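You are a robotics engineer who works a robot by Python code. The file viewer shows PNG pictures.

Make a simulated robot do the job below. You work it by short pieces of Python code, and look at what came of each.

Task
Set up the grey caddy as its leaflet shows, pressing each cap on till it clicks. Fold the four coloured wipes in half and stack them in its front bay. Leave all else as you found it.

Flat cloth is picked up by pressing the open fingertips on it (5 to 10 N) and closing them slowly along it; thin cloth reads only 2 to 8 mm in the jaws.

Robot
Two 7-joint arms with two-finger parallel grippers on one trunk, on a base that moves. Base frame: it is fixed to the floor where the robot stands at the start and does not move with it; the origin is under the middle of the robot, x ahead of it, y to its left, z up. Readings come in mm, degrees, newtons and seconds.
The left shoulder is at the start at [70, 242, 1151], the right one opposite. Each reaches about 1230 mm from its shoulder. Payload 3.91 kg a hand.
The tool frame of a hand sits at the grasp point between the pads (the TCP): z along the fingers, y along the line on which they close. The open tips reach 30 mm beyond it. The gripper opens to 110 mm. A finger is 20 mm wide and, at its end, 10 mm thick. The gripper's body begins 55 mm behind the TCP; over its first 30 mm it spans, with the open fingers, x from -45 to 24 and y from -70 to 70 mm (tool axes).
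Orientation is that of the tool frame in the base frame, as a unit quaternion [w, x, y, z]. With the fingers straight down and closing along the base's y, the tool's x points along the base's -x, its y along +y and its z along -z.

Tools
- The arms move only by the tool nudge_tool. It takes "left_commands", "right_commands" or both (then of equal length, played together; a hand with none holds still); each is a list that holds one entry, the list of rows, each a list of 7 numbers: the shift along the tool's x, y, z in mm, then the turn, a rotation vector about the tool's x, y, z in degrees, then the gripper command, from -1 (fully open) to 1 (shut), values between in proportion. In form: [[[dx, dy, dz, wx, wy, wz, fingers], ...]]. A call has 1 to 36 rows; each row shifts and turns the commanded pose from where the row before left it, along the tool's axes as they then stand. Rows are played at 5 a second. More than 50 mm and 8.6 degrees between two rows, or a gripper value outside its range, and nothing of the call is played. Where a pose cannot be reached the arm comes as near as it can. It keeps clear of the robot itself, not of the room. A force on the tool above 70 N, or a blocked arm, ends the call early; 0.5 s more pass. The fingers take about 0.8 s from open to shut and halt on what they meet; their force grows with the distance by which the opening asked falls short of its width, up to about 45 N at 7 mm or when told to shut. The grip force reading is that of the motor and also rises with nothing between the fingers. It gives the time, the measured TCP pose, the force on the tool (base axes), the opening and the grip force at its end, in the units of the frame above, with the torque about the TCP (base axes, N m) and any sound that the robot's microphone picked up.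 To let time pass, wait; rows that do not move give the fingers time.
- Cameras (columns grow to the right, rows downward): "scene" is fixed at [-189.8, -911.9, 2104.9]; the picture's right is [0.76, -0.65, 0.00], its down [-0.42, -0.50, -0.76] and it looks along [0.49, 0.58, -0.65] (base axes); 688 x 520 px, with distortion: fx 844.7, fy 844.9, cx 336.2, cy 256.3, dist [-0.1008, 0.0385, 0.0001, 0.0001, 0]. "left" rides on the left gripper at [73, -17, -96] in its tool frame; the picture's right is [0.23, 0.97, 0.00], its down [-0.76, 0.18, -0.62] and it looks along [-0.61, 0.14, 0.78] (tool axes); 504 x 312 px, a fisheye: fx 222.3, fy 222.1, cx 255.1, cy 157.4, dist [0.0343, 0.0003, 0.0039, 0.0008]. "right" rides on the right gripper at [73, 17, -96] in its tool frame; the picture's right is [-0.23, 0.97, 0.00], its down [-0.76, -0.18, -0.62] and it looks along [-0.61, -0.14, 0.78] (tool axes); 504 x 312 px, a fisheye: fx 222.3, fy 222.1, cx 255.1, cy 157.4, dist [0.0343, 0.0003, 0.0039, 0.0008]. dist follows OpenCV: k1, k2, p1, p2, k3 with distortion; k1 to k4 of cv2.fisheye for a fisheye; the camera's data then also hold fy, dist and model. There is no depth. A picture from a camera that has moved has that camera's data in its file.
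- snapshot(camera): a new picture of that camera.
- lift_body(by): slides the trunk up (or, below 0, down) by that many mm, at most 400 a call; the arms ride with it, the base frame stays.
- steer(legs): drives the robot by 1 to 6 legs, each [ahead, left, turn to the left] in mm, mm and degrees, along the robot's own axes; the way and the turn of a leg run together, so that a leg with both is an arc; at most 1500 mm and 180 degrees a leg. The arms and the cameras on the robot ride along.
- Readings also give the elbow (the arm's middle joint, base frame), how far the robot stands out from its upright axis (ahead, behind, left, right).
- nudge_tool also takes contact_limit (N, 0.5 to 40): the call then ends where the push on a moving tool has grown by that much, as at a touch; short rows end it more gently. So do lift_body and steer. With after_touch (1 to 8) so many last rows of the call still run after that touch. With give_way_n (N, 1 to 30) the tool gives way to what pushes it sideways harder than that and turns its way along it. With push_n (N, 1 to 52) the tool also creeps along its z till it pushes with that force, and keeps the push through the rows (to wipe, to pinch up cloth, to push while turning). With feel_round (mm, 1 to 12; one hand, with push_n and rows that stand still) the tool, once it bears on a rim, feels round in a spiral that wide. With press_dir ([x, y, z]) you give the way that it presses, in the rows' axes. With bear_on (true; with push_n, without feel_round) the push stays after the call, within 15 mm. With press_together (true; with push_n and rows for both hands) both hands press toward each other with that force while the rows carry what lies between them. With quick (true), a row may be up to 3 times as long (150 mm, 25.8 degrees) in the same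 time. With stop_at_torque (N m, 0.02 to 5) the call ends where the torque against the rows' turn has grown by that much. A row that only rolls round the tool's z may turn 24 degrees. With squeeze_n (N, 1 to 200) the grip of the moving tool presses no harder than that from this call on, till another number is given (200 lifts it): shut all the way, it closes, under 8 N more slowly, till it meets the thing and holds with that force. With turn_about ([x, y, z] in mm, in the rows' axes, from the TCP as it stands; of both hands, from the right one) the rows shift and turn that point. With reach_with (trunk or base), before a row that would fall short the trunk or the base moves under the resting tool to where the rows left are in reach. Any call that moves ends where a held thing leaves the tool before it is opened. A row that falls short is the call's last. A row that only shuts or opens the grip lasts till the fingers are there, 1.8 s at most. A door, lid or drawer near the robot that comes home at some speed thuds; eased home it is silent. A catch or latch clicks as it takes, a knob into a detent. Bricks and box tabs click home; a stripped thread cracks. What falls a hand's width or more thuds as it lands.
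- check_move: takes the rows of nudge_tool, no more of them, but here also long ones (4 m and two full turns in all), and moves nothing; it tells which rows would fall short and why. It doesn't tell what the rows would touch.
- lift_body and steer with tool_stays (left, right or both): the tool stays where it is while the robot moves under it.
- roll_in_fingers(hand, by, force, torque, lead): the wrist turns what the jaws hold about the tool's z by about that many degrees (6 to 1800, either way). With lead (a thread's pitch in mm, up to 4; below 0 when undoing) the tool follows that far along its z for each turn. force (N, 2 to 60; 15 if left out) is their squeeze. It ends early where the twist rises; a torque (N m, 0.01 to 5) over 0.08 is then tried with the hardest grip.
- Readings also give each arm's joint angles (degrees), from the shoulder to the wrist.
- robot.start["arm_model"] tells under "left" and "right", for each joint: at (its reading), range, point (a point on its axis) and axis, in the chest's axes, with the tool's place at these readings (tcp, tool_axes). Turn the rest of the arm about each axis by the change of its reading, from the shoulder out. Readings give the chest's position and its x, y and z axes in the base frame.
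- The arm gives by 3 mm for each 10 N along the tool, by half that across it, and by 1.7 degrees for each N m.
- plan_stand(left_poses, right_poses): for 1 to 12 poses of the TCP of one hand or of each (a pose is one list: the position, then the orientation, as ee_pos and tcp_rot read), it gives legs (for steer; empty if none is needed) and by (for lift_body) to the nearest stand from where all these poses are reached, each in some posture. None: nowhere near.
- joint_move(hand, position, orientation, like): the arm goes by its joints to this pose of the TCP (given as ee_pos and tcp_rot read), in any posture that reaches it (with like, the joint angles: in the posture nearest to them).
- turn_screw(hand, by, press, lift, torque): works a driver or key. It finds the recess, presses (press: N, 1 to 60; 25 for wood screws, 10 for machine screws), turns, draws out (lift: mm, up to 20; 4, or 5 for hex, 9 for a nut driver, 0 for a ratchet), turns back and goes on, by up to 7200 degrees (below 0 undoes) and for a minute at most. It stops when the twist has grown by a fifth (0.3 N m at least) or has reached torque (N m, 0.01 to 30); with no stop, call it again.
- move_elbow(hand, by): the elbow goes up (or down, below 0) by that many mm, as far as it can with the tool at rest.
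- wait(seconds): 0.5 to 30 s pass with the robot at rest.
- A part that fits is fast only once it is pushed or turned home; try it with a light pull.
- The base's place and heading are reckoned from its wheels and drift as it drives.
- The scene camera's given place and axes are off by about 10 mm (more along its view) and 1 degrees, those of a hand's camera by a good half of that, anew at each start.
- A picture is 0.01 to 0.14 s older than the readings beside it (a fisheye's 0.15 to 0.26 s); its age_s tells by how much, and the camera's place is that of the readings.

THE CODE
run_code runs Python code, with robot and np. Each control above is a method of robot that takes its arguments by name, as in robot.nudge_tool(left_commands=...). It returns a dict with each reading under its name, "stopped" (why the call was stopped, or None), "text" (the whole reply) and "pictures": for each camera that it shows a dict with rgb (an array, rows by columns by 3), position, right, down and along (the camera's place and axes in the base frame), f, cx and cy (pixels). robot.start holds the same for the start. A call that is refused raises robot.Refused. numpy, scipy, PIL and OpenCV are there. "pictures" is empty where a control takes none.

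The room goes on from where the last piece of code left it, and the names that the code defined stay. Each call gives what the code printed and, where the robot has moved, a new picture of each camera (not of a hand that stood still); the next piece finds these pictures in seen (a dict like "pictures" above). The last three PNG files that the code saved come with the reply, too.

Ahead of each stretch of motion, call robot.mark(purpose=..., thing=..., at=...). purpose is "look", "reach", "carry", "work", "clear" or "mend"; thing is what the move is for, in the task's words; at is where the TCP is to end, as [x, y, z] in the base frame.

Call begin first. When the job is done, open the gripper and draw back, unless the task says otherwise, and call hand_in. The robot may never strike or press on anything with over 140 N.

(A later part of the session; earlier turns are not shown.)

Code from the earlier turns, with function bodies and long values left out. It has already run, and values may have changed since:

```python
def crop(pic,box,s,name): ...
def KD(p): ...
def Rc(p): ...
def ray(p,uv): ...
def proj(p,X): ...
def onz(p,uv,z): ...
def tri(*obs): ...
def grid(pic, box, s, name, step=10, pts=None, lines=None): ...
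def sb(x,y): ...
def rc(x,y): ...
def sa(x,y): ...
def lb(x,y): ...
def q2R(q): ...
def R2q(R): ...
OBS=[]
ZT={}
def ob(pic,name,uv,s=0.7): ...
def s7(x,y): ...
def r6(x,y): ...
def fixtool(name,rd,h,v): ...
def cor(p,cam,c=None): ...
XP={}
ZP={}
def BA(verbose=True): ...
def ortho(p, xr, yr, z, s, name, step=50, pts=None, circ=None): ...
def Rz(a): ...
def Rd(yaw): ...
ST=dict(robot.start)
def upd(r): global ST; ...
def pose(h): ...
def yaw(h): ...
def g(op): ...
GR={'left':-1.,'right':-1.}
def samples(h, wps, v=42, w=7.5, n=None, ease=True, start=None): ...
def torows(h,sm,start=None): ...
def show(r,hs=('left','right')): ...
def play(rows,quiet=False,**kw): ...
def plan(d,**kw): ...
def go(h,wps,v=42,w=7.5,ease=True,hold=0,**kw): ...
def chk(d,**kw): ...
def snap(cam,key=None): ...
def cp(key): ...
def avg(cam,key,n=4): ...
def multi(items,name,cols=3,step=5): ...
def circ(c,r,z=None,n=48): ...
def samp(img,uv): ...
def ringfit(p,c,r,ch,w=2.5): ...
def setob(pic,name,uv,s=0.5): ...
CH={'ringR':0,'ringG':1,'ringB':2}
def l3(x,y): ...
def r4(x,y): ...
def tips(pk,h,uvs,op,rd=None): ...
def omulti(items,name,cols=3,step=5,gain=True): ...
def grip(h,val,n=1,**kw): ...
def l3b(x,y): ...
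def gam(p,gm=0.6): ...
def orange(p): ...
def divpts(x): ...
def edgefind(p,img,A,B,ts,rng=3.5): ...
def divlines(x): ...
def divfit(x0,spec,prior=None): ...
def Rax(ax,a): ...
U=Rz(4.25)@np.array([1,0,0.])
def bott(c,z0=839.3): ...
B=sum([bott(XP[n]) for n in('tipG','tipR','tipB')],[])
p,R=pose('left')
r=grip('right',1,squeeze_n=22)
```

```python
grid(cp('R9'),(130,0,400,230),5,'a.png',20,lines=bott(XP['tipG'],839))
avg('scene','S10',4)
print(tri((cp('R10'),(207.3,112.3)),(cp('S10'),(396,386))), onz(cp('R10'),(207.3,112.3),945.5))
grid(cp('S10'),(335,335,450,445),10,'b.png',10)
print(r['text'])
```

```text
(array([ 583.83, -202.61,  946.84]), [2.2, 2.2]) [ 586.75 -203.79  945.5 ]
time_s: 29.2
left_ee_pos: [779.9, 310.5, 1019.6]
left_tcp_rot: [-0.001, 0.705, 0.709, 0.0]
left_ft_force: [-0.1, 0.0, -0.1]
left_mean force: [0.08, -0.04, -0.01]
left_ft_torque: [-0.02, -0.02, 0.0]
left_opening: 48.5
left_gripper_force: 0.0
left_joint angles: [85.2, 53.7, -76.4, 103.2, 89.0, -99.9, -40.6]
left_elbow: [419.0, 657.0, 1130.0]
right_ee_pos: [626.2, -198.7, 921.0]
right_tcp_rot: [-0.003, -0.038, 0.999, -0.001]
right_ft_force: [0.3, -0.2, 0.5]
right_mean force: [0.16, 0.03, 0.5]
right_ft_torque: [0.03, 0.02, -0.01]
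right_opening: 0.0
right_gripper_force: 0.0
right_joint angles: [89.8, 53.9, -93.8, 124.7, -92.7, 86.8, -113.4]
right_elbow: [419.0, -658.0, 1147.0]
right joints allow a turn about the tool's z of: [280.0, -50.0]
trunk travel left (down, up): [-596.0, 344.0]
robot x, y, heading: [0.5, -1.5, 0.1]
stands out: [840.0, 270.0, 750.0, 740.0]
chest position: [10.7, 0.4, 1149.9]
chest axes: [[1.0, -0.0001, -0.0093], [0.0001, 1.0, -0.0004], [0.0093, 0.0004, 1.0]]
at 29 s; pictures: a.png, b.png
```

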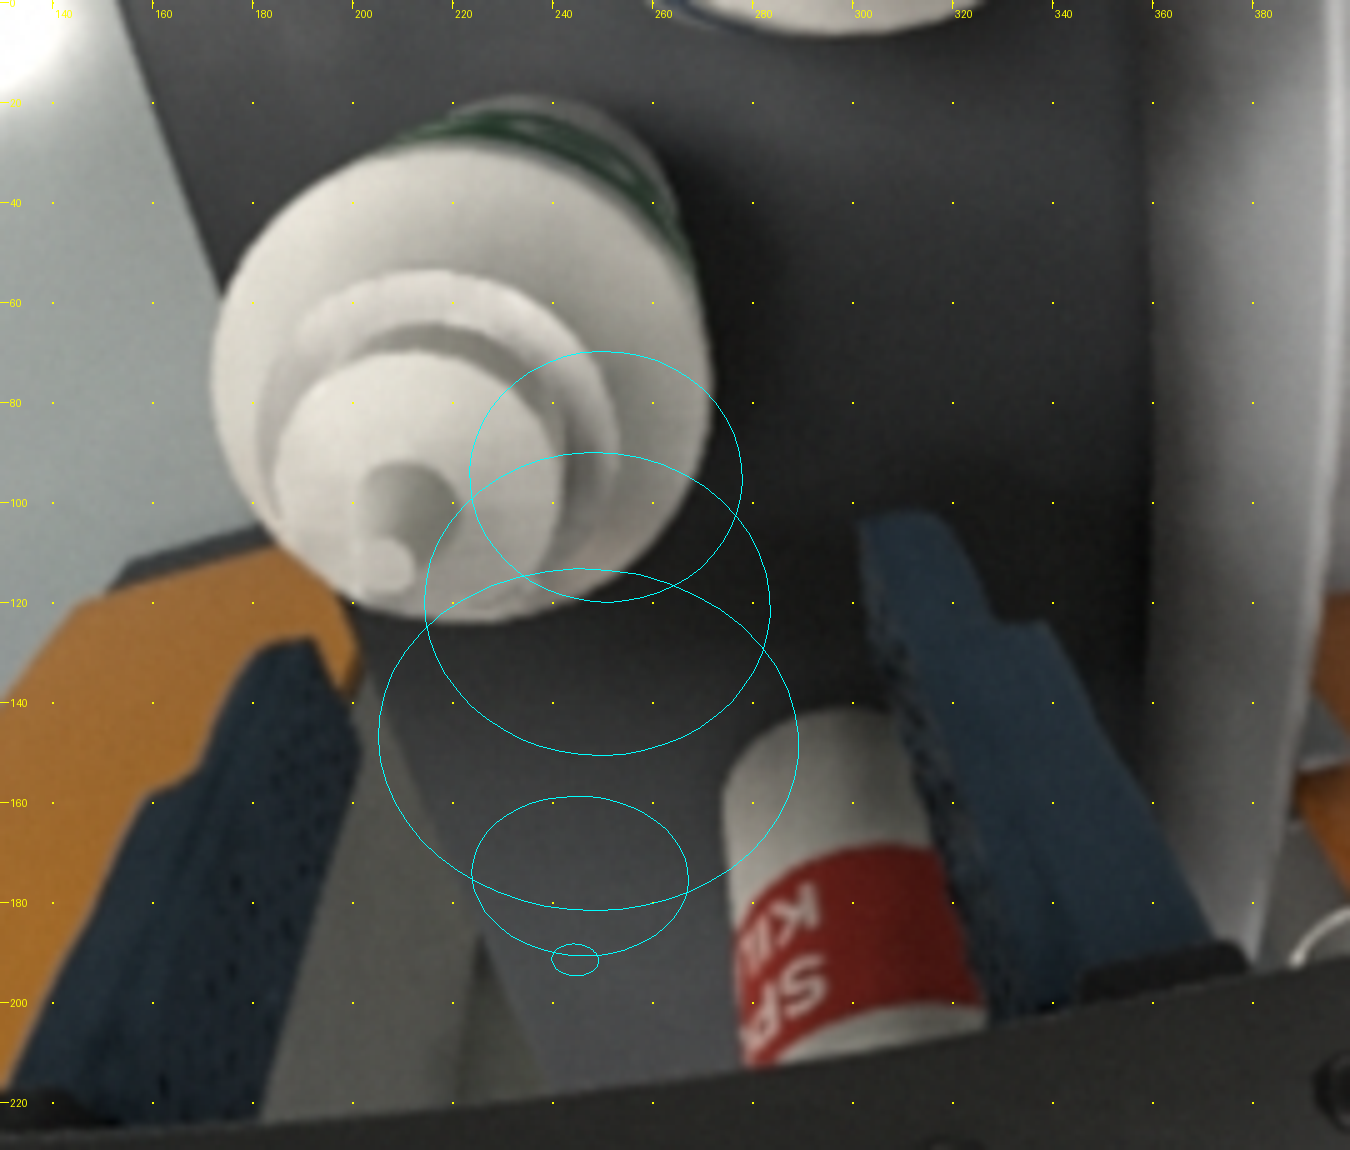

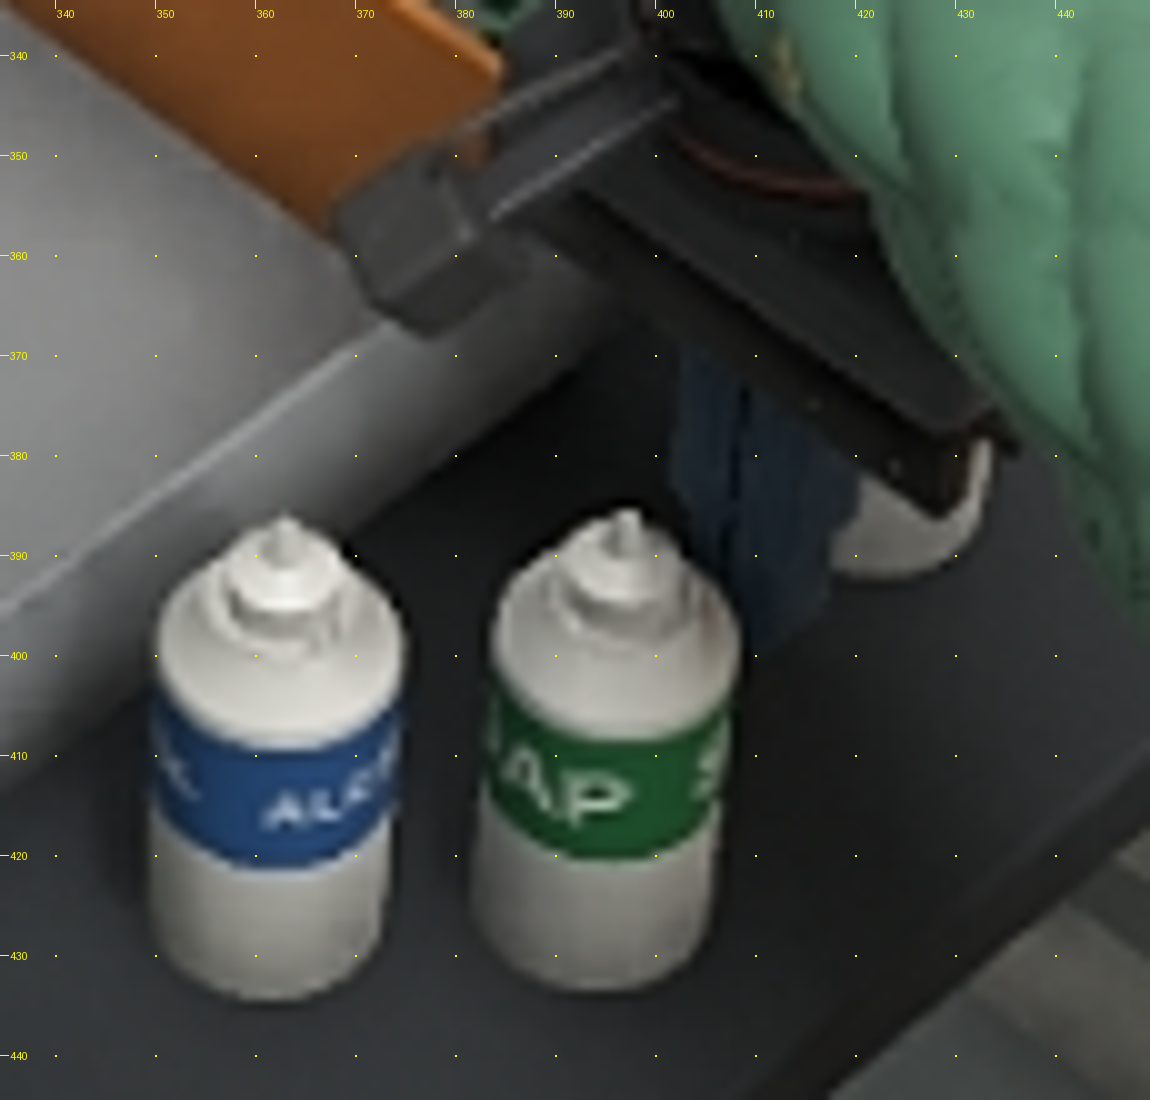

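```python
setob('R10','tipG2',(207.3,112.3),.4);setob('S10','tipG2',(397.3,386.0));ZT['tipG2']='tip'
setob('L4','tipG',(42.0,210.0));setob('L4','tipR',(75.5,208.7));setob('L2','tipR',(58.7,239.8));setob('L2','tipG',(26,235.2))
BA()
print({n:XP[n] for n in('tipG2','tipR','tipB','ringG','ringB','ringR')})
def bott(c,z0=839): return [circ(c,23,z0),circ(c,23,z0+41),circ(c,23,z0+75),circ(c,14,z0+87),circ(c,10.5,z0+87),circ(c,10.5,z0+96),circ(c,3.7,z0+97),circ(c,1.8,z0+107)]
grid(cp('R10'),(150,0,400,150),5,'a.png',20,lines=bott(XP['tipG2'])+bott(XP['tipB'])+bott(XP['tipR']))
```

```text
S0 rms 0.41 []
L0 rms 0.4 []
R0 rms 0.54 [('rightf1', [0.5, 1.7]), ('rightf3', [1.3, 0.7])]
R1 rms 0.34 []
L1 rms 0.28 []
S1 rms 0.12 []
L2 rms 0.8 [('penC', [-0.8, 1.8])]
L5 rms 0.52 [('capB', [0.6, 1.4])]
L4 rms 0.65 []
R10 rms 0.07 []
S10 rms 0.76 []
{'scene': array([ 0.21, -9.25, -1.03,  1.13,  0.75, -0.45]), 'left': array([ 2.37, -2.26, -6.87, -0.31,  0.15,  0.47]), 'right': array([ 4.7 , -1.69,  8.26,  0.37, -0.19, -0.49])}
{'board': np.float64(843.9), 'captop': np.float64(867.3), 'divtop': np.float64(924.0), 'pentop': np.float64(960.7), 'rim': np.float64(891.8), 'ringtop': np.float64(878.0), 'table': np.float64(838.9), 'tubetop': np.float64(885.7), 'tip': np.float64(944.9)}
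sd [[4.3  4.51 3.34 0.14 0.13 0.11]
 [0.51 0.49 0.67 0.12 0.1  0.05]
 [0.54 0.5  0.74 0.12 0.14 0.07]]
{'tipG2': array([ 586.83, -204.08,  945.05]), 'tipR': array([ 698.61, -163.58,  944.9 ]), 'tipB': array([ 535.46, -163.92,  944.93]), 'ringG': array([705.01, -24.08, 878.03]), 'ringB': array([698.07,  74.17, 877.97]), 'ringR': array([691.59, 172.22, 877.97])}
at 29 s; pictures: a.png
```

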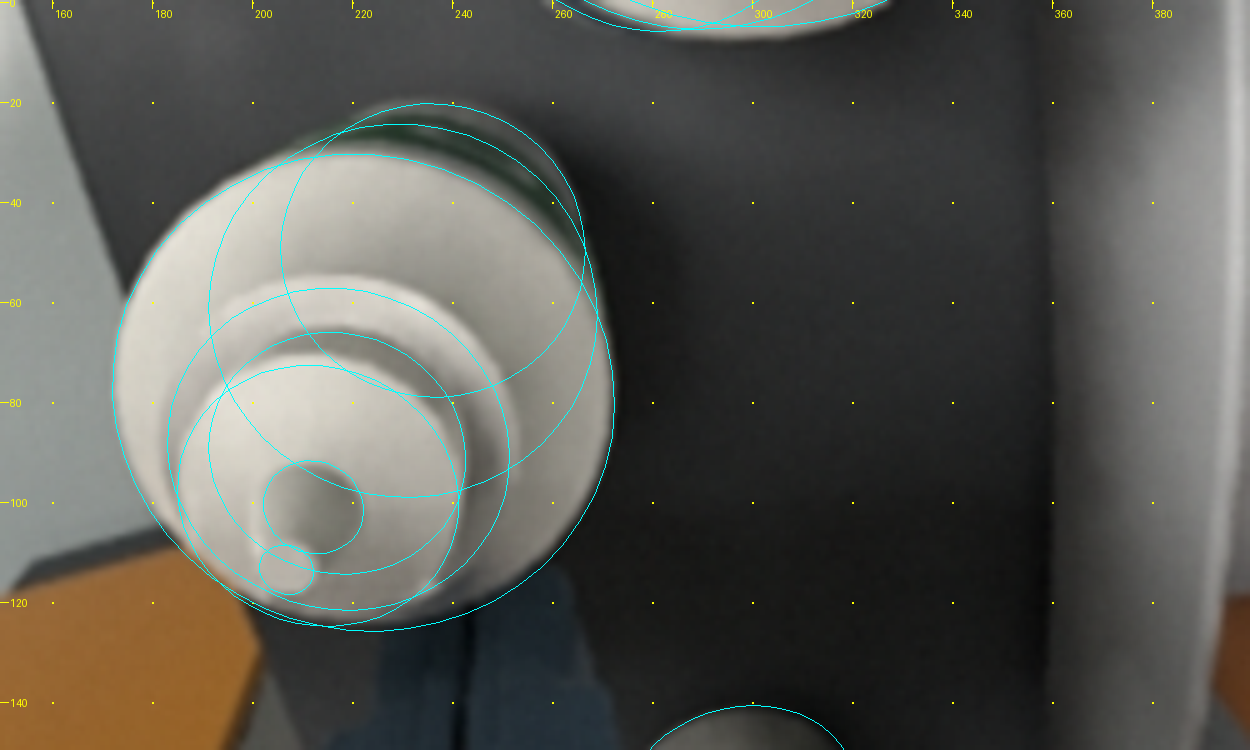

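```python
robot.mark(purpose='mend',thing='green bottle',at=[586.4,-204.1,921])
rows=plan({'right':[((626,-201,921),4.25,g(68)),((586.4,-204.1,921),4.25)]},v=14)['right']
p,R=pose('right')
sm=[(np.array([626,-200.,921]),Rd(4.25),g(68))]+[(np.array([626,-201.,921]),Rd(4.25),g(68))]*2
a=np.array([626,-201.,921]);b=np.array([586.4,-204.1,921])
sm+=[(a+(b-a)*t,Rd(4.25),g(68)) for t in (.15,.4,.68,.9,1)]
r=play({'right':torows('right',sm)})
avg('right','R11',3)
grid(cp('R11'),(150,40,350,230),5,'a.png',20,lines=bott([586.4,-204.1]))
```

```text
t 31.2 stopped: None
  right [ 586.1 -203.8  920.5] yaw 4.4 tilt [0.3 0. ] F [0.0, 0.1, 0.4] T [-0.02, -0.01, -0.01] op 68.0 gf 0.0 elb [400.0, -672.0, 1143.0] q [89.1, 56.4, -93.5, 130.1, -93.9, 86.8, -110.5]
  > right joints allow a turn about the tool's z of: [280.0, -60.0]
at 31 s; pictures: scene, right, a.png
```

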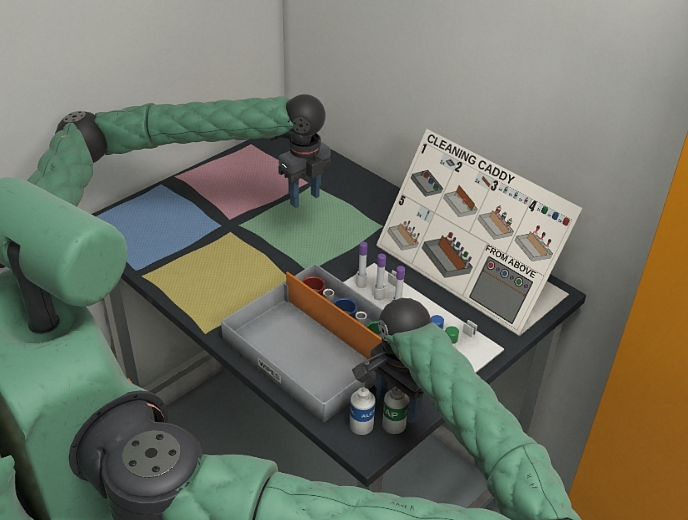

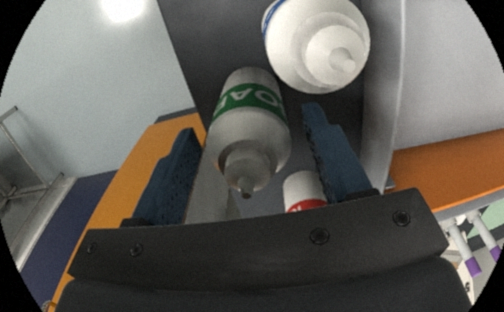

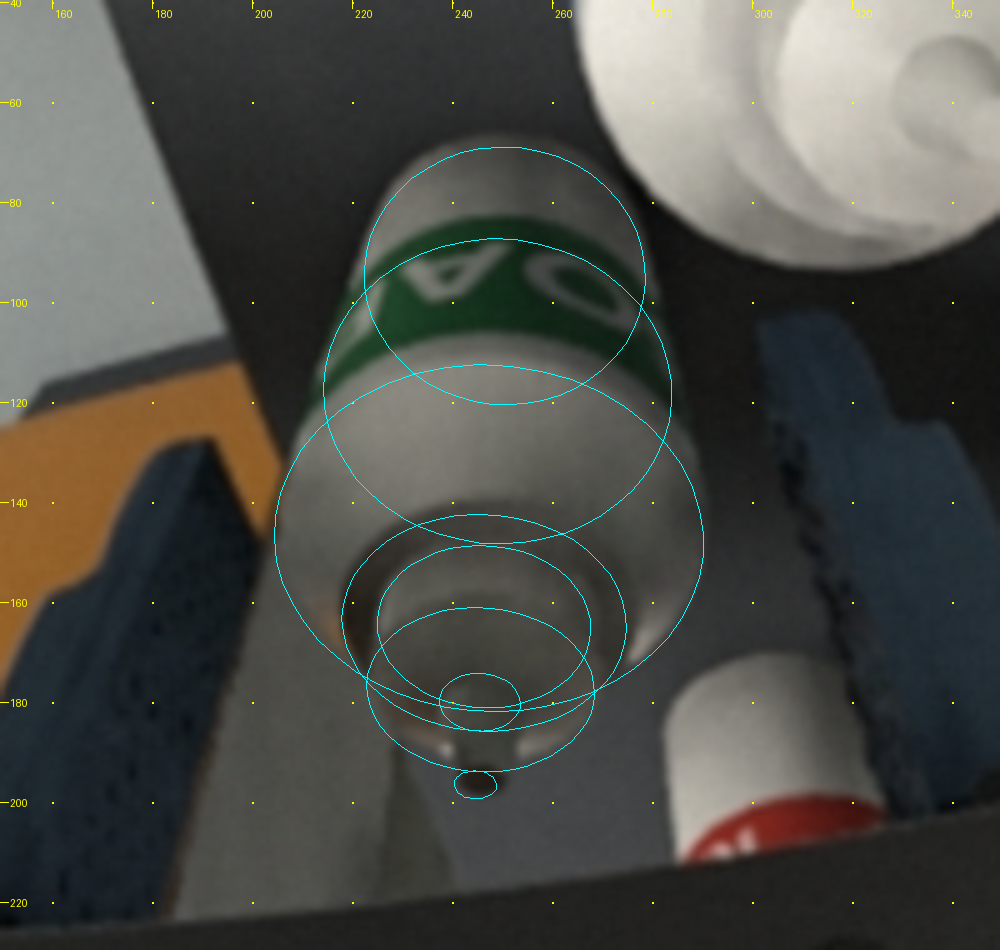

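```python
r=grip('right',1,squeeze_n=22)
GP=pose('right'); avg('right','R12',4)
if ST['right_opening']>38:
    robot.mark(purpose='carry',thing='green bottle',at=[705,-24,924])
    r=go('right',[((588,-203,975),4.25),((635,-120,1022),4.25),((695,-35,1024),4.25),((705,-24,1000),4.25),((705,-24,972),4.25)],v=36)
    for c,k in (('left','L13'),('right','R13'),('scene','S13')): avg(c,k)
    grid(cp('R13'),(130,20,450,230),4,'a.png',20,lines=[circ(XP[n],24.5) for n in CH]+[circ(XP[n],10.4) for n in('tubeA','tubeB','tubeC')])
```

```text
t 32.9 stopped: None
  right [ 586.4 -203.8  920.4] yaw 4.4 tilt [0.1 0. ] F [1.1, -0.5, 1.6] T [-0.08, -0.06, 0.03] op 43.2 gf 21.5 elb [401.0, -672.0, 1147.0] q [89.9, 56.3, -94.3, 129.9, -93.5, 86.5, -110.6]
  > left_mean force: [0.1, -0.04, 0.0]
  > right_mean force: [0.09, 0.18, 0.77]
  > right joints allow a turn about the tool's z of: [280.0, -60.0]
t 36.2 stopped: None
  right [705.  -24.6 972.8] yaw 4.4 tilt [0. 0.] F [0.2, 0.0, -1.0] T [0.0, 0.0, 0.01] op 43.0 gf 20.7 elb [544.0, -504.0, 1173.1] q [92.7, 32.8, -91.2, 109.8, -88.3, 89.3, -107.4]
  > right joints allow a turn about the tool's z of: [280.0, -60.0]
at 36 s; pictures: scene, right, a.png
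```

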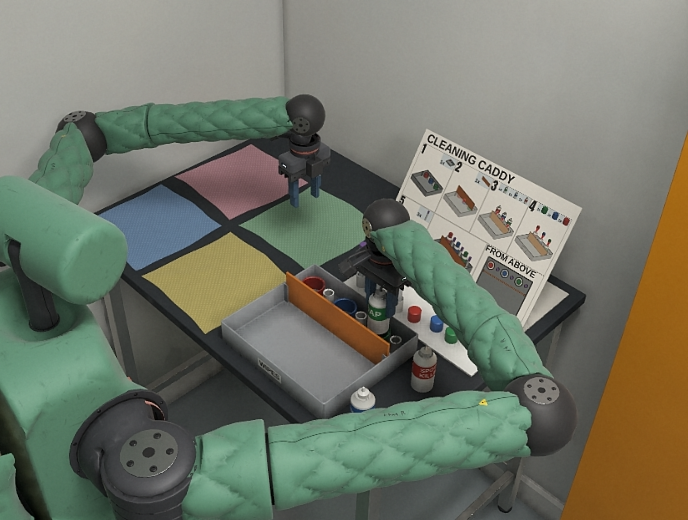

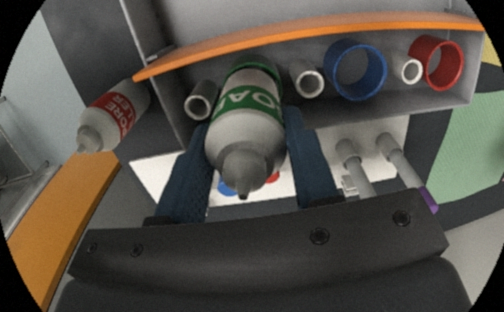

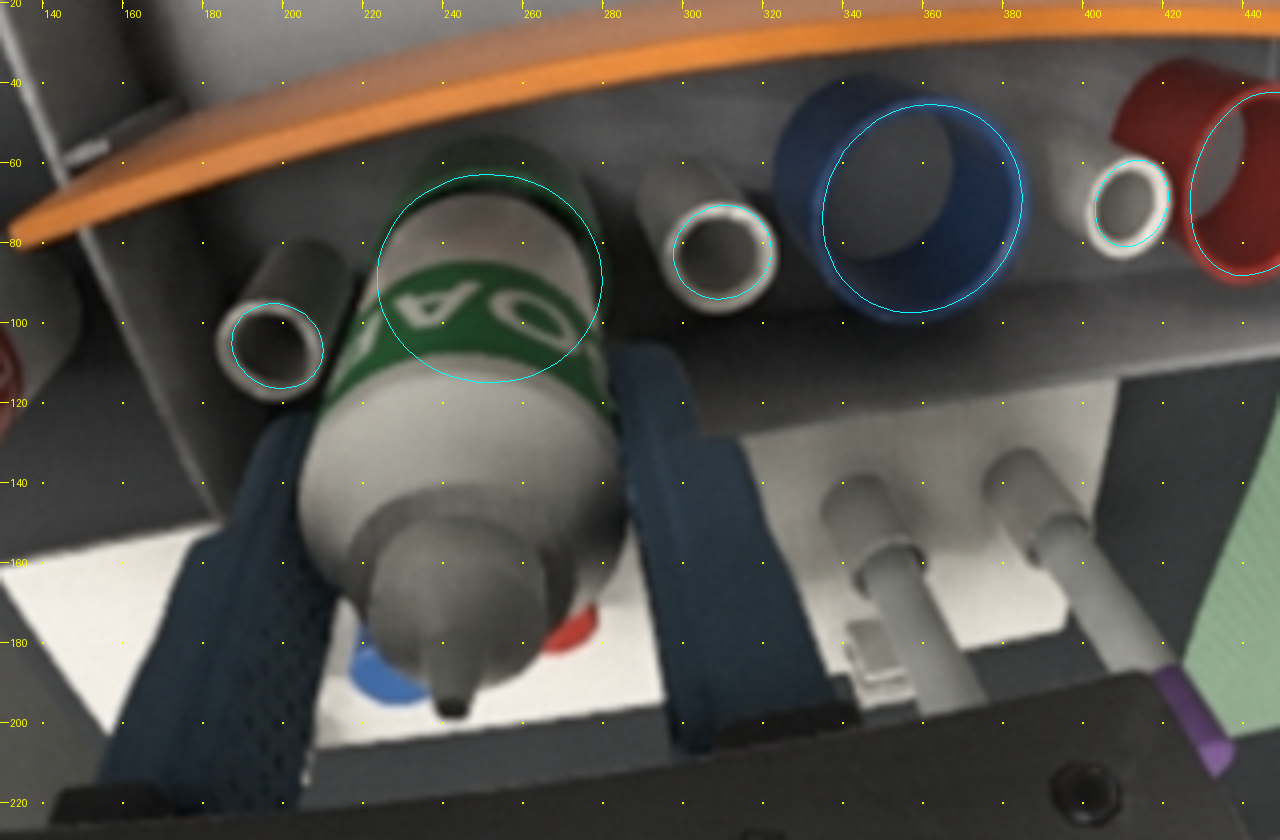

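```python
def addrings(k,names):
    p=cp(k)
    for n in names:
        c,rr=ringfit(p,XP[n],24.6 if n in CH else 10.5,CH.get(n),w=2.0); print(k,n,c-XP[n],round(rr,2)); setob(k,n,proj(p,c),0.3)
addrings('R13',['ringB','ringR','tubeA','tubeB','tubeC'])
setob('R11','tipG2',(244.6,195.6),.5); setob('R11','tipB',(349.5,65.5),2)
OBS[:]=[o for o in OBS if not(o[0]=='R11' and o[1]=='tipB')]
BA()
print({n:XP[n] for n in('tipG2','ringG','ringB','ringR','tubeA','tubeB','tubeC')})
p=gam(cp('R13'),.55); t=pose('right')[0]
omulti([(p,(XP['ringG'][0],XP['ringG'][1],ZP['ringtop']),35,9,[(*XP['ringG'][:2],23.5),(*XP['ringG'][:2],26)]),(p,(t[0],t[1],t[2]-81.5),35,9,[(t[0],t[1],23)]),(p,(XP['ringB'][0],XP['ringB'][1],ZP['ringtop']),35,9,[(*XP['ringB'][:2],23.5),(*XP['ringB'][:2],26)]),(p,(t[0],t[1],t[2]-81.5+75),35,9,[(t[0],t[1],23)])],'a.png',2,10)
print(onz(cp('R13'),(242.5,196.5),t[2]-81.5+106.3),t)
```

```text
R13 ringB [ 0.58 -1.09  0.  ] 24.95
R13 ringR [-0.08 -1.05  0.  ] 24.45
R13 tubeA [ 0.95 -0.47  0.  ] 10.92
R13 tubeB [ 1.33 -0.22  0.  ] 10.87
R13 tubeC [ 0.86 -2.12  0.  ] 10.84
S0 rms 0.43 []
L0 rms 0.43 []
R0 rms 0.59 [('rightf1', [-0.0, 2.3]), ('rightf3', [1.2, 1.4])]
R1 rms 0.42 []
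L1 rms 0.3 []
S1 rms 0.15 []
L2 rms 0.91 [('penC', [-0.8, 2.0]), ('tubeC', [-1.0, 1.4])]
L5 rms 0.55 []
L4 rms 0.7 [('tipG', [0.1, -1.7]), ('tipR', [0.5, -1.5])]
R10 rms 0.13 []
S10 rms 0.42 []
R13 rms 0.39 []
R11 rms 0.31 []
{'scene': array([-1.45, -9.71, -1.18,  1.12,  0.82, -0.46]), 'left': array([ 2.82, -2.05, -6.88, -0.37,  0.08,  0.47]), 'right': array([ 5.26, -2.38,  8.  ,  0.27, -0.31, -0.41])}
{'board': np.float64(843.8), 'captop': np.float64(867.5), 'divtop': np.float64(924.1), 'pentop': np.float64(960.8), 'rim': np.float64(892.1), 'ringtop': np.float64(878.0), 'table': np.float64(838.5), 'tubetop': np.float64(886.2), 'tip': np.float64(945.1)}
sd [[4.2  4.42 3.33 0.14 0.13 0.11]
 [0.48 0.49 0.56 0.11 0.1  0.05]
 [0.34 0.43 0.59 0.11 0.08 0.05]]
{'tipG2': array([ 586.22, -203.58,  945.06]), 'ringG': array([705.33, -24.06, 877.95]), 'ringB': array([698.45,  73.47, 878.08]), 'ringR': array([691.79, 171.63, 877.83]), 'tubeA': array([694.72, 123.42, 886.42]), 'tubeB': array([701.95,  25.44, 886.1 ]), 'tubeC': array([709.1 , -72.65, 885.95])}
[705.53 -25.45 997.6 ] [705.  -24.6 972.8]
at 36 s; pictures: a.png
```

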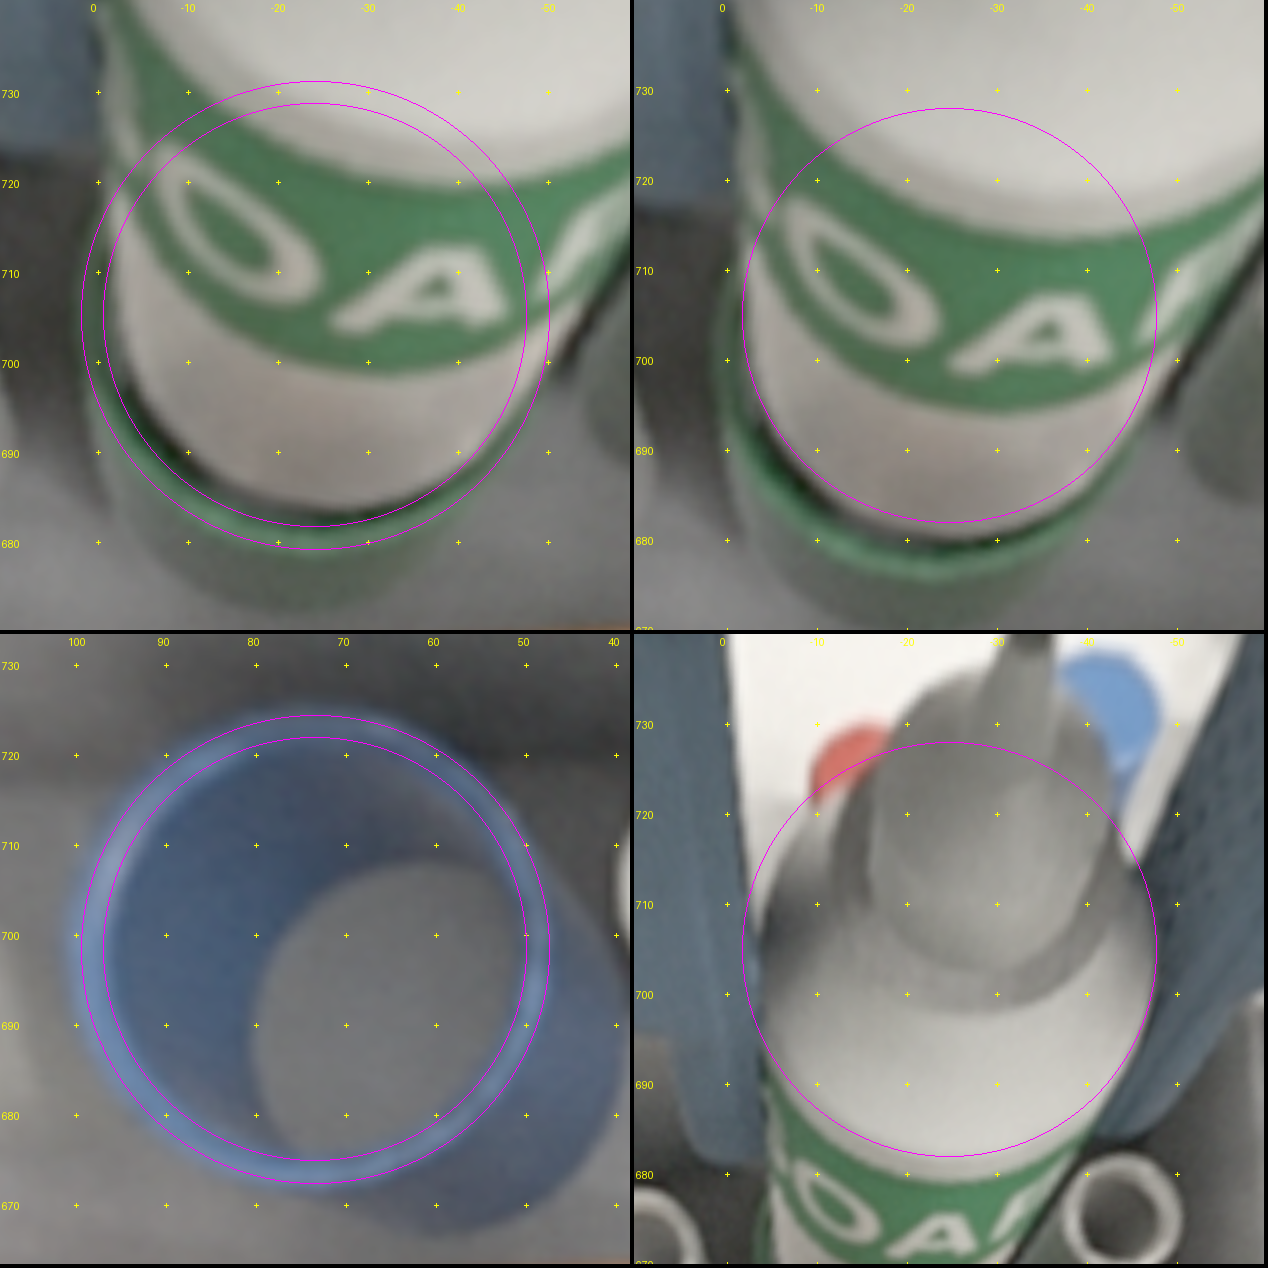

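```python
t=pose('right')[0]; tx=np.array([t[0]+2.1,t[1]+1.2,0])
r=go('right',[(tx+[0,0,966],4.25),(tx+[0,0,952],4.25)],v=3.5,ease=False,contact_limit=3)
if not r['stopped']:
    p,R=pose('right'); r=play({'right':[[0,0,4.5,0,0,0,1]]*8},contact_limit=5)
avg('right','R14',3)
```

```text
t 37.9 stopped: None
  right [707.6 -23.8 952.8] yaw 3.8 tilt [-0.1 -0. ] F [0.2, -0.3, -0.9] T [0.05, 0.01, 0.01] op 43.0 gf 21.8 elb [545.0, -503.0, 1167.0] q [92.3, 32.6, -92.7, 109.4, -89.1, 87.8, -107.1]
  > right joints allow a turn about the tool's z of: [280.0, -60.0]
t 40.0 stopped: stopped in row 8 (right hand): the force on the tool changed by as much as was asked; the commanded pose now lies on the row's line, as far along as the tool got
  right [708.  -23.8 927.3] yaw 3.8 tilt [-0.1 -0. ] F [0.0, -0.2, -0.8] T [0.05, 0.02, 0.0] op 43.0 gf 21.3 elb [546.0, -502.0, 1153.0] q [90.7, 32.5, -93.5, 109.2, -91.0, 86.7, -107.1]
  > right joints allow a turn about the tool's z of: [280.0, -60.0]
  > stopped in row 8 (right hand): the force on the tool changed by as much as was asked; the commanded pose now lies on the row's line, as far along as the tool got
at 40 s; pictures: scene, right
```

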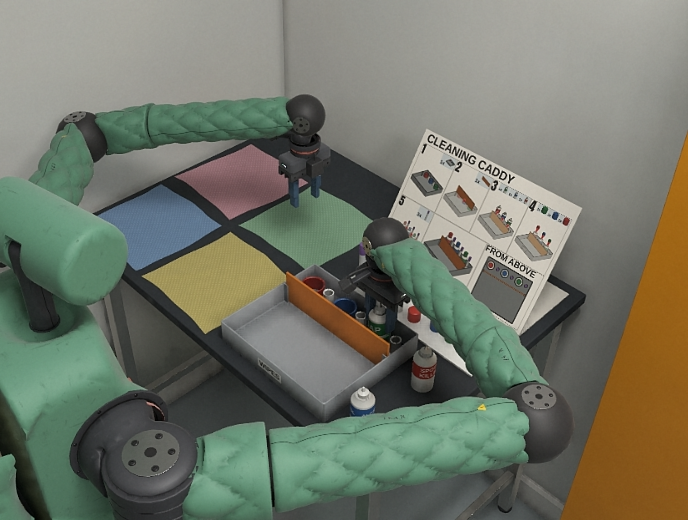

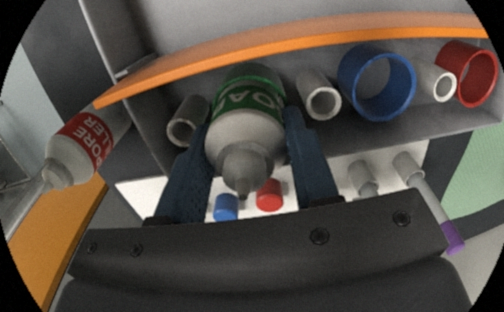

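```python
r=play({'right':[[0,0,2.2,0,0,0,1],[0,0,1.4,0,0,0,1],[0,0,0,0,0,0,g(60)]]})
robot.mark(purpose='reach',thing='blue bottle',at=[535.5,-163.8,921])
p,R=pose('right')
r=go('right',[(p+[0,0,30],4.25,g(62)),(p+[-5,-4,75],4.25,g(64)),((560,-145,1000),4.25,g(68)),((535.5,-163.8,970),4.25),((535.5,-163.8,921),4.25)],v=40)
avg('right','R15',3)
grid(cp('R15'),(150,40,350,230),5,'a.png',20,lines=bott([535.5,-163.8]))
```

```text
t 41.0 stopped: None
  right [707.8 -23.8 923.6] yaw 3.8 tilt [ 0.  -0.1] F [0.3, -0.1, 0.4] T [0.0, 0.04, 0.01] op 60.0 gf 0.0 elb [546.0, -502.0, 1151.0] q [90.5, 32.5, -93.7, 109.3, -91.3, 86.6, -107.0]
  > right joints allow a turn about the tool's z of: [280.0, -60.0]
t 44.3 stopped: None
  right [ 535.6 -163.2  919.9] yaw 4.5 tilt [0.3 0. ] F [0.2, -0.1, 0.1] T [0.0, 0.02, -0.01] op 67.0 gf 0.1 elb [423.0, -653.0, 1142.0] q [89.2, 53.2, -93.9, 135.7, -94.4, 87.0, -101.9]
  > right joints allow a turn about the tool's z of: [270.0, -70.0]
at 44 s; pictures: scene, right, a.png
```

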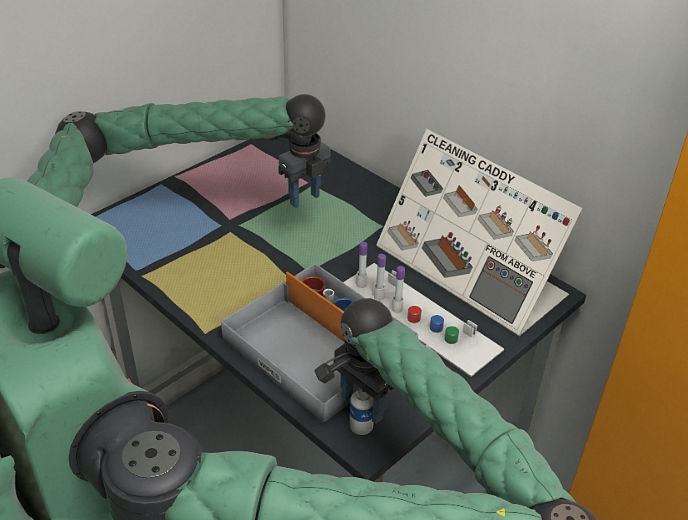

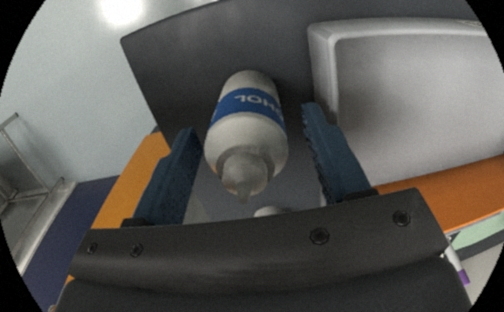

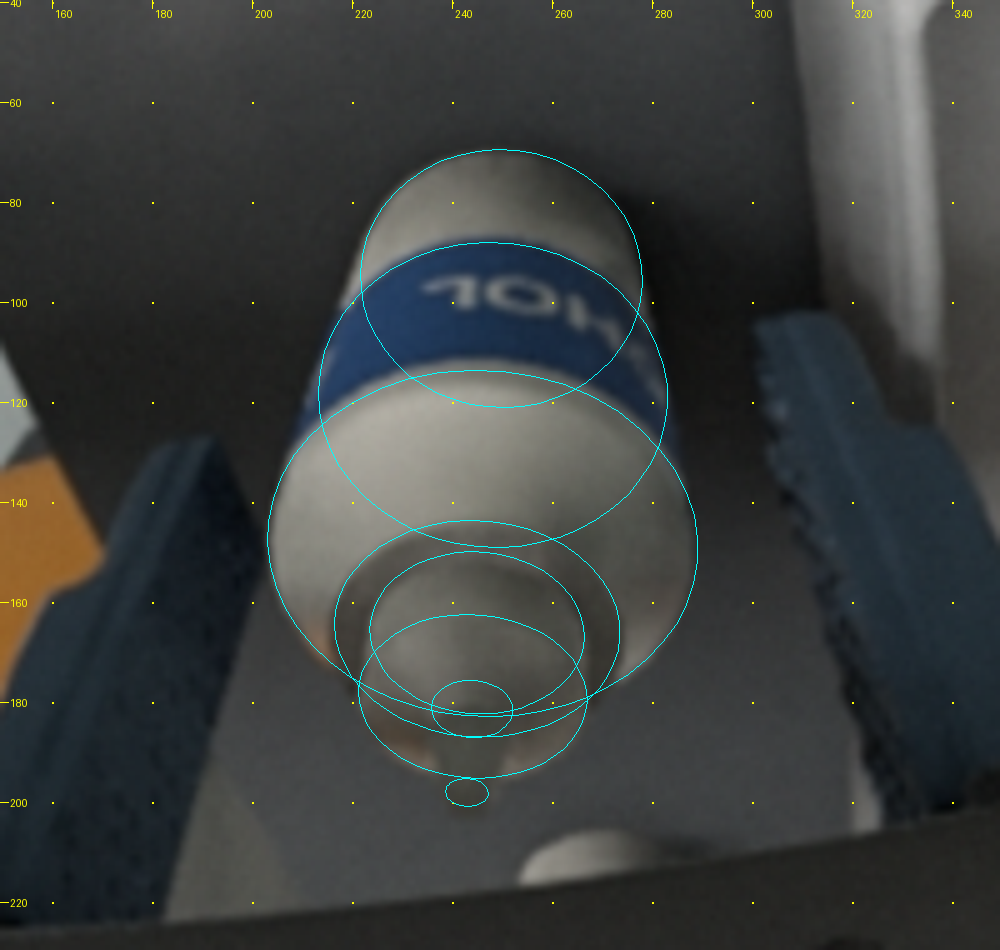

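```python
r=grip('right',1,squeeze_n=22)
GP=pose('right')
def hoverview(n,k,dz):
    p=gam(cp(k),.55); t=pose('right')[0]; c=XP[n]
    omulti([(p,(c[0],c[1],ZP['ringtop']),35,9,[(*c[:2],23.5),(*c[:2],26)]),(p,(t[0],t[1],t[2]-dz),35,9,[(t[0],t[1],22.7)])],'a.png',2,10)
if ST['right_opening']>38:
    robot.mark(purpose='carry',thing='blue bottle',at=[698.4,73.8,923])
    r=go('right',[((537,-160,980),4.25),((600,-10,1022),4.25),((688,66,1024),4.25),((698.4,73.8,1000),4.25),((698.4,73.8,965),4.25)],v=38)
    avg('right','R16'); hoverview('ringB','R16',GP[0][2]-838.9)
```

```text
t 45.9 stopped: None
  right [ 535.5 -163.7  919.7] yaw 4.5 tilt [0.3 0.2] F [1.0, -0.3, 1.1] T [-0.04, 0.03, 0.0] op 43.2 gf 18.8 elb [422.0, -654.0, 1142.0] q [89.1, 53.3, -93.8, 135.7, -94.5, 86.8, -101.9]
  > left_mean force: [-0.04, -0.13, 0.16]
  > right_mean force: [0.38, -0.13, 0.33]
  > right joints allow a turn about the tool's z of: [270.0, -70.0]
t 49.5 stopped: None
  right [699.1  73.9 964. ] yaw 4.5 tilt [-0.1 -0.2] F [0.0, -0.2, -0.6] T [0.02, -0.01, 0.0] op 43.2 gf 19.1 elb [582.0, -417.0, 1176.0] q [93.4, 22.7, -92.4, 105.0, -87.7, 88.2, -102.3]
  > right joints allow a turn about the tool's z of: [270.0, -60.0]
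at 50 s; pictures: scene, right, a.png
```

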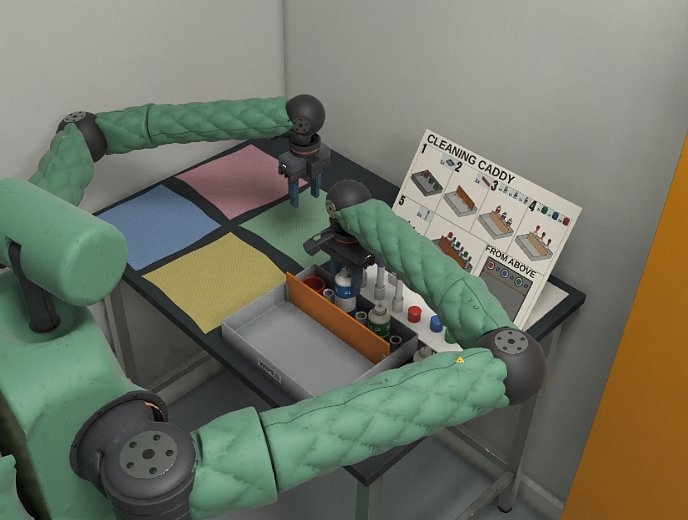

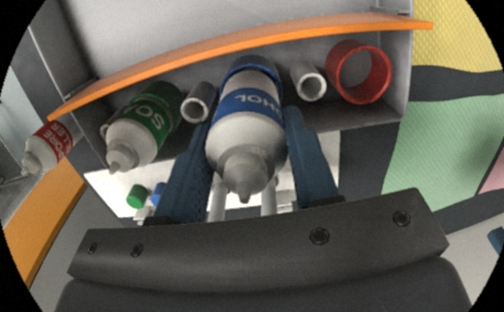

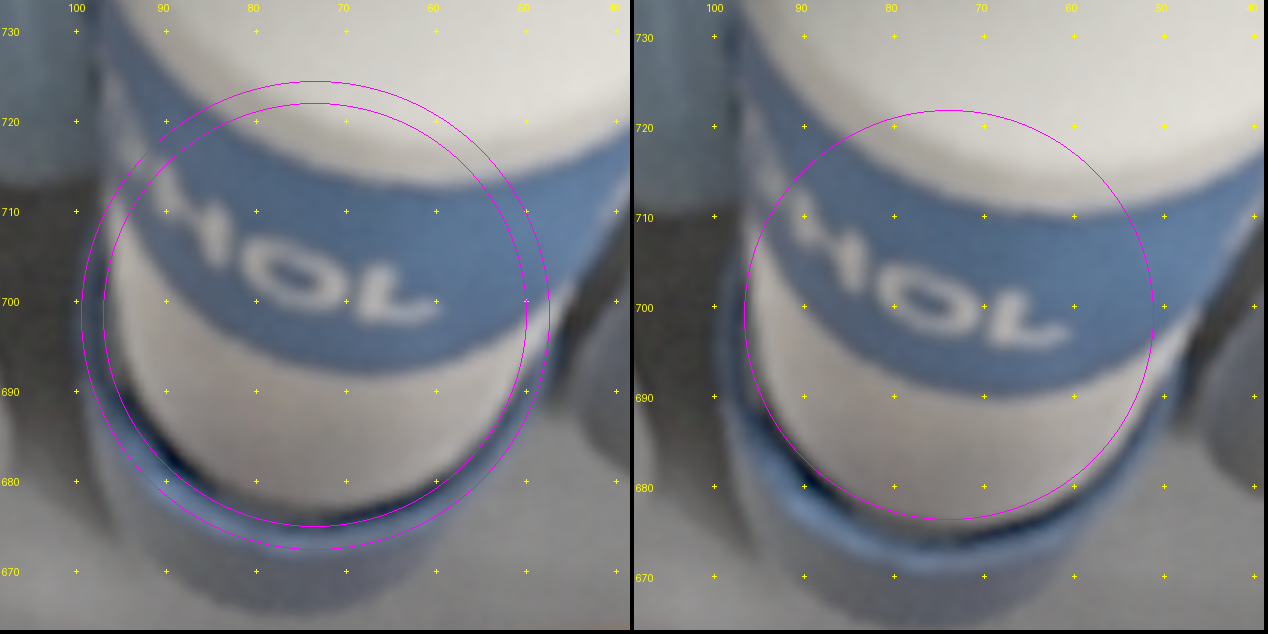

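```python
def lower(h,dxy,z,first=3,lim=4,step=4.5):
    p,R=pose(h); a=p+[dxy[0],dxy[1],-2.5]; sm=[(a,R,GR[h])]
    zs=[a[2]-3*(i+1) for i in range(first)]; n=int(np.ceil((zs[-1]-z)/step)); zs+=list(np.linspace(zs[-1],z,n+1)[1:])
    sm+=[(np.array([a[0],a[1],zz]),R,GR[h]) for zz in zs]
    return play({h:torows(h,sm)},contact_limit=lim)
r=lower('right',(-0.7,0.2),923.2)
if not r['stopped']:
    grip('right',g(60),quiet=True)
    robot.mark(purpose='reach',thing='red bottle',at=[698.5,-163.6,921])
    p,R=pose('right')
    r=go('right',[(p+[0,0,30],4.25,g(62)),(p+[0,-8,76],4.25,g(64)),((698.5,-145,1000),4.25,g(68)),((698.5,-163.6,970),4.25),((698.5,-163.6,921),4.25)],v=40)
    avg('right','R17',3)
    grid(cp('R17'),(150,40,350,230),5,'a.png',20,lines=bott([698.5,-163.6]))
```

```text
t 52.5 stopped: stopped in row 11 (right hand): the force on the tool changed by as much as was asked; the commanded pose now lies on the row's line, as far along as the tool got
  right [697.9  73.9 926.6] yaw 4.5 tilt [0. 0.] F [1.5, 1.8, -1.2] T [0.17, -0.03, 0.0] op 43.0 gf 18.5 elb [583.0, -418.0, 1155.0] q [91.1, 22.8, -93.8, 105.2, -90.5, 86.2, -102.1]
  > right joints allow a turn about the tool's z of: [270.0, -60.0]
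  > stopped in row 11 (right hand): the force on the tool changed by as much as was asked; the commanded pose now lies on the row's line, as far along as the tool got
at 52 s; pictures: scene, right
```

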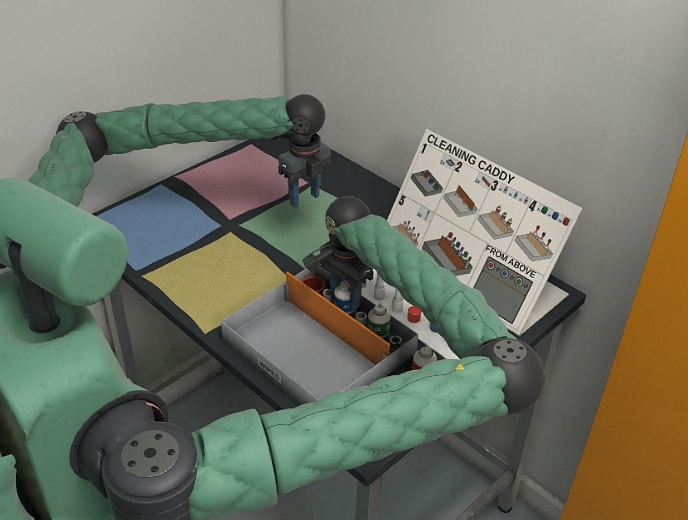

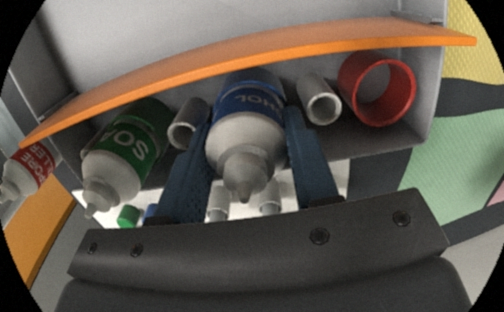

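```python
p,R=pose('right')
r=play({'right':torows('right',[(p+[.3,.3,-2],R,1),(p+[.4,.4,-3.3],R,1),(p+[.4,.4,-3.3],R,g(60))])})
robot.mark(purpose='reach',thing='red bottle',at=[698.5,-163.6,921])
p,R=pose('right')
r=go('right',[(p+[0,0,30],4.25,g(62)),(p+[0,-8,76],4.25,g(64)),((698.5,-145,1000),4.25,g(68)),((698.5,-163.6,970),4.25),((698.5,-163.6,921),4.25)],v=40)
avg('right','R17',3)
grid(cp('R17'),(150,40,350,230),5,'a.png',20,lines=bott([698.5,-163.6]))
```

```text
t 53.3 stopped: None
  right [699.1  74.2 922.5] yaw 4.0 tilt [-0.3 -0.1] F [-0.2, -0.1, 0.7] T [0.01, -0.03, -0.01] op 60.0 gf 0.0 elb [583.0, -417.0, 1153.0] q [90.9, 22.6, -93.9, 104.8, -90.4, 86.3, -101.8]
  > right joints allow a turn about the tool's z of: [270.0, -60.0]
t 56.8 stopped: None
  right [ 698.7 -163.   921.3] yaw 4.4 tilt [0.1 0.1] F [0.1, -0.6, 0.4] T [0.09, 0.0, -0.01] op 67.0 gf 0.0 elb [466.0, -612.0, 1149.0] q [90.6, 46.9, -93.9, 114.9, -91.6, 86.2, -116.4]
  > right joints allow a turn about the tool's z of: [290.0, -50.0]
at 57 s; pictures: scene, right, a.png
```

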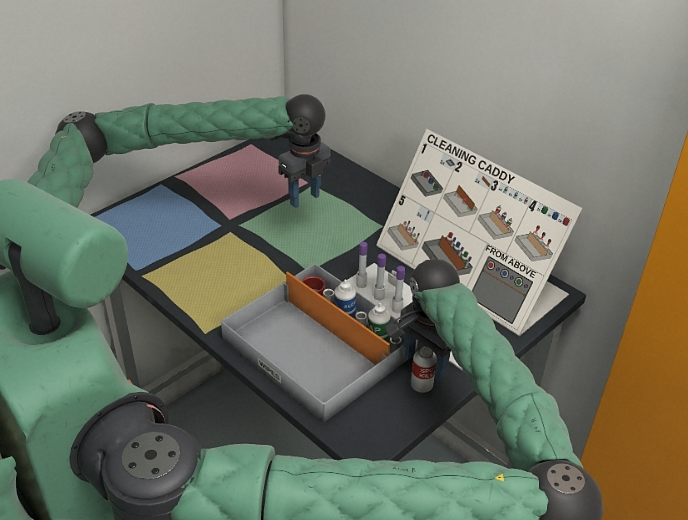

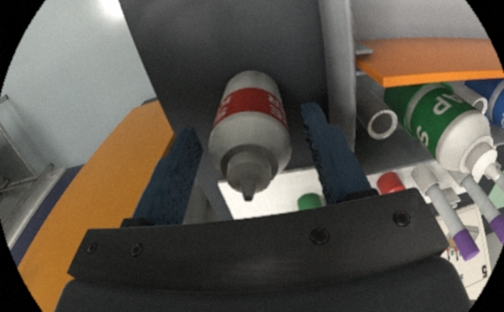

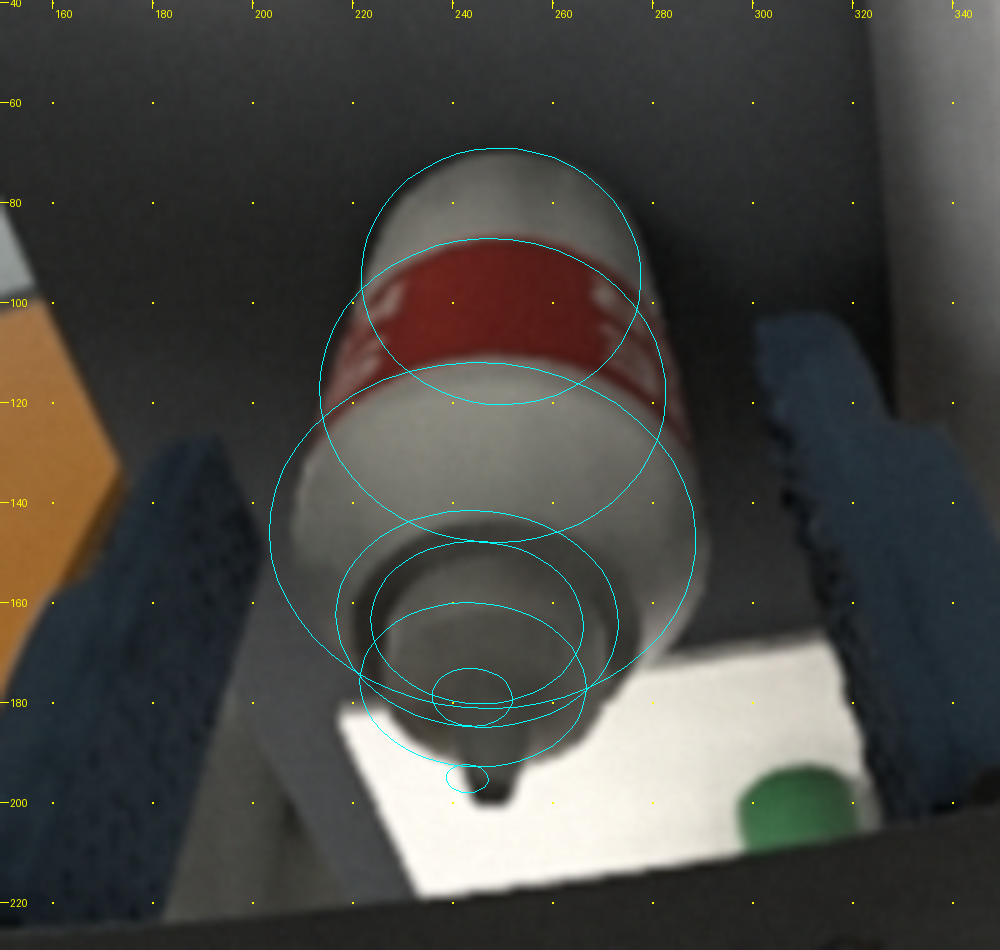

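```python
W=[((698,-160,990),4.25),((694,-105,1052),4.25),((690,100,1054),4.25),((691.3,168,1030),4.25),((691.3,172,1000),4.25),((691.3,172,966),4.25)]
rows=plan({'right':W},v=40); c=robot.check_move(right_commands=[rows['right']]); print(c['text'])
r=grip('right',1,squeeze_n=22)
GP=pose('right')
if ST['right_opening']>38 and 'every row' in c['text']:
    robot.mark(purpose='carry',thing='red bottle',at=[691.3,172,924])
    r=go('right',W,v=40)
    avg('right','R18'); avg('left','L18'); hoverview('ringR','R18',GP[0][2]-838.9)
```

```text
every row is in reach
t 58.5 stopped: None
  right [ 699.2 -163.5  921.4] yaw 4.4 tilt [0.2 0.4] F [1.1, -1.0, 1.7] T [-0.07, -0.04, 0.01] op 43.0 gf 21.8 elb [466.0, -613.0, 1148.0] q [90.5, 47.0, -93.8, 114.9, -91.7, 86.1, -116.5]
  > left_mean force: [0.09, -0.01, -0.03]
  > right_mean force: [0.01, -0.36, 0.55]
  > right joints allow a turn about the tool's z of: [290.0, -50.0]
t 62.5 stopped: None
  right [690.7 171.9 965.1] yaw 4.4 tilt [-0.2 -0.4] F [0.3, 0.1, -1.0] T [-0.03, 0.03, -0.01] op 42.8 gf 21.7 elb [605.0, -326.0, 1180.0] q [93.7, 12.7, -92.5, 98.5, -87.1, 87.9, -98.8]
  > right joints allow a turn about the tool's z of: [270.0, -70.0]
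at 63 s; pictures: scene, right, a.png
```

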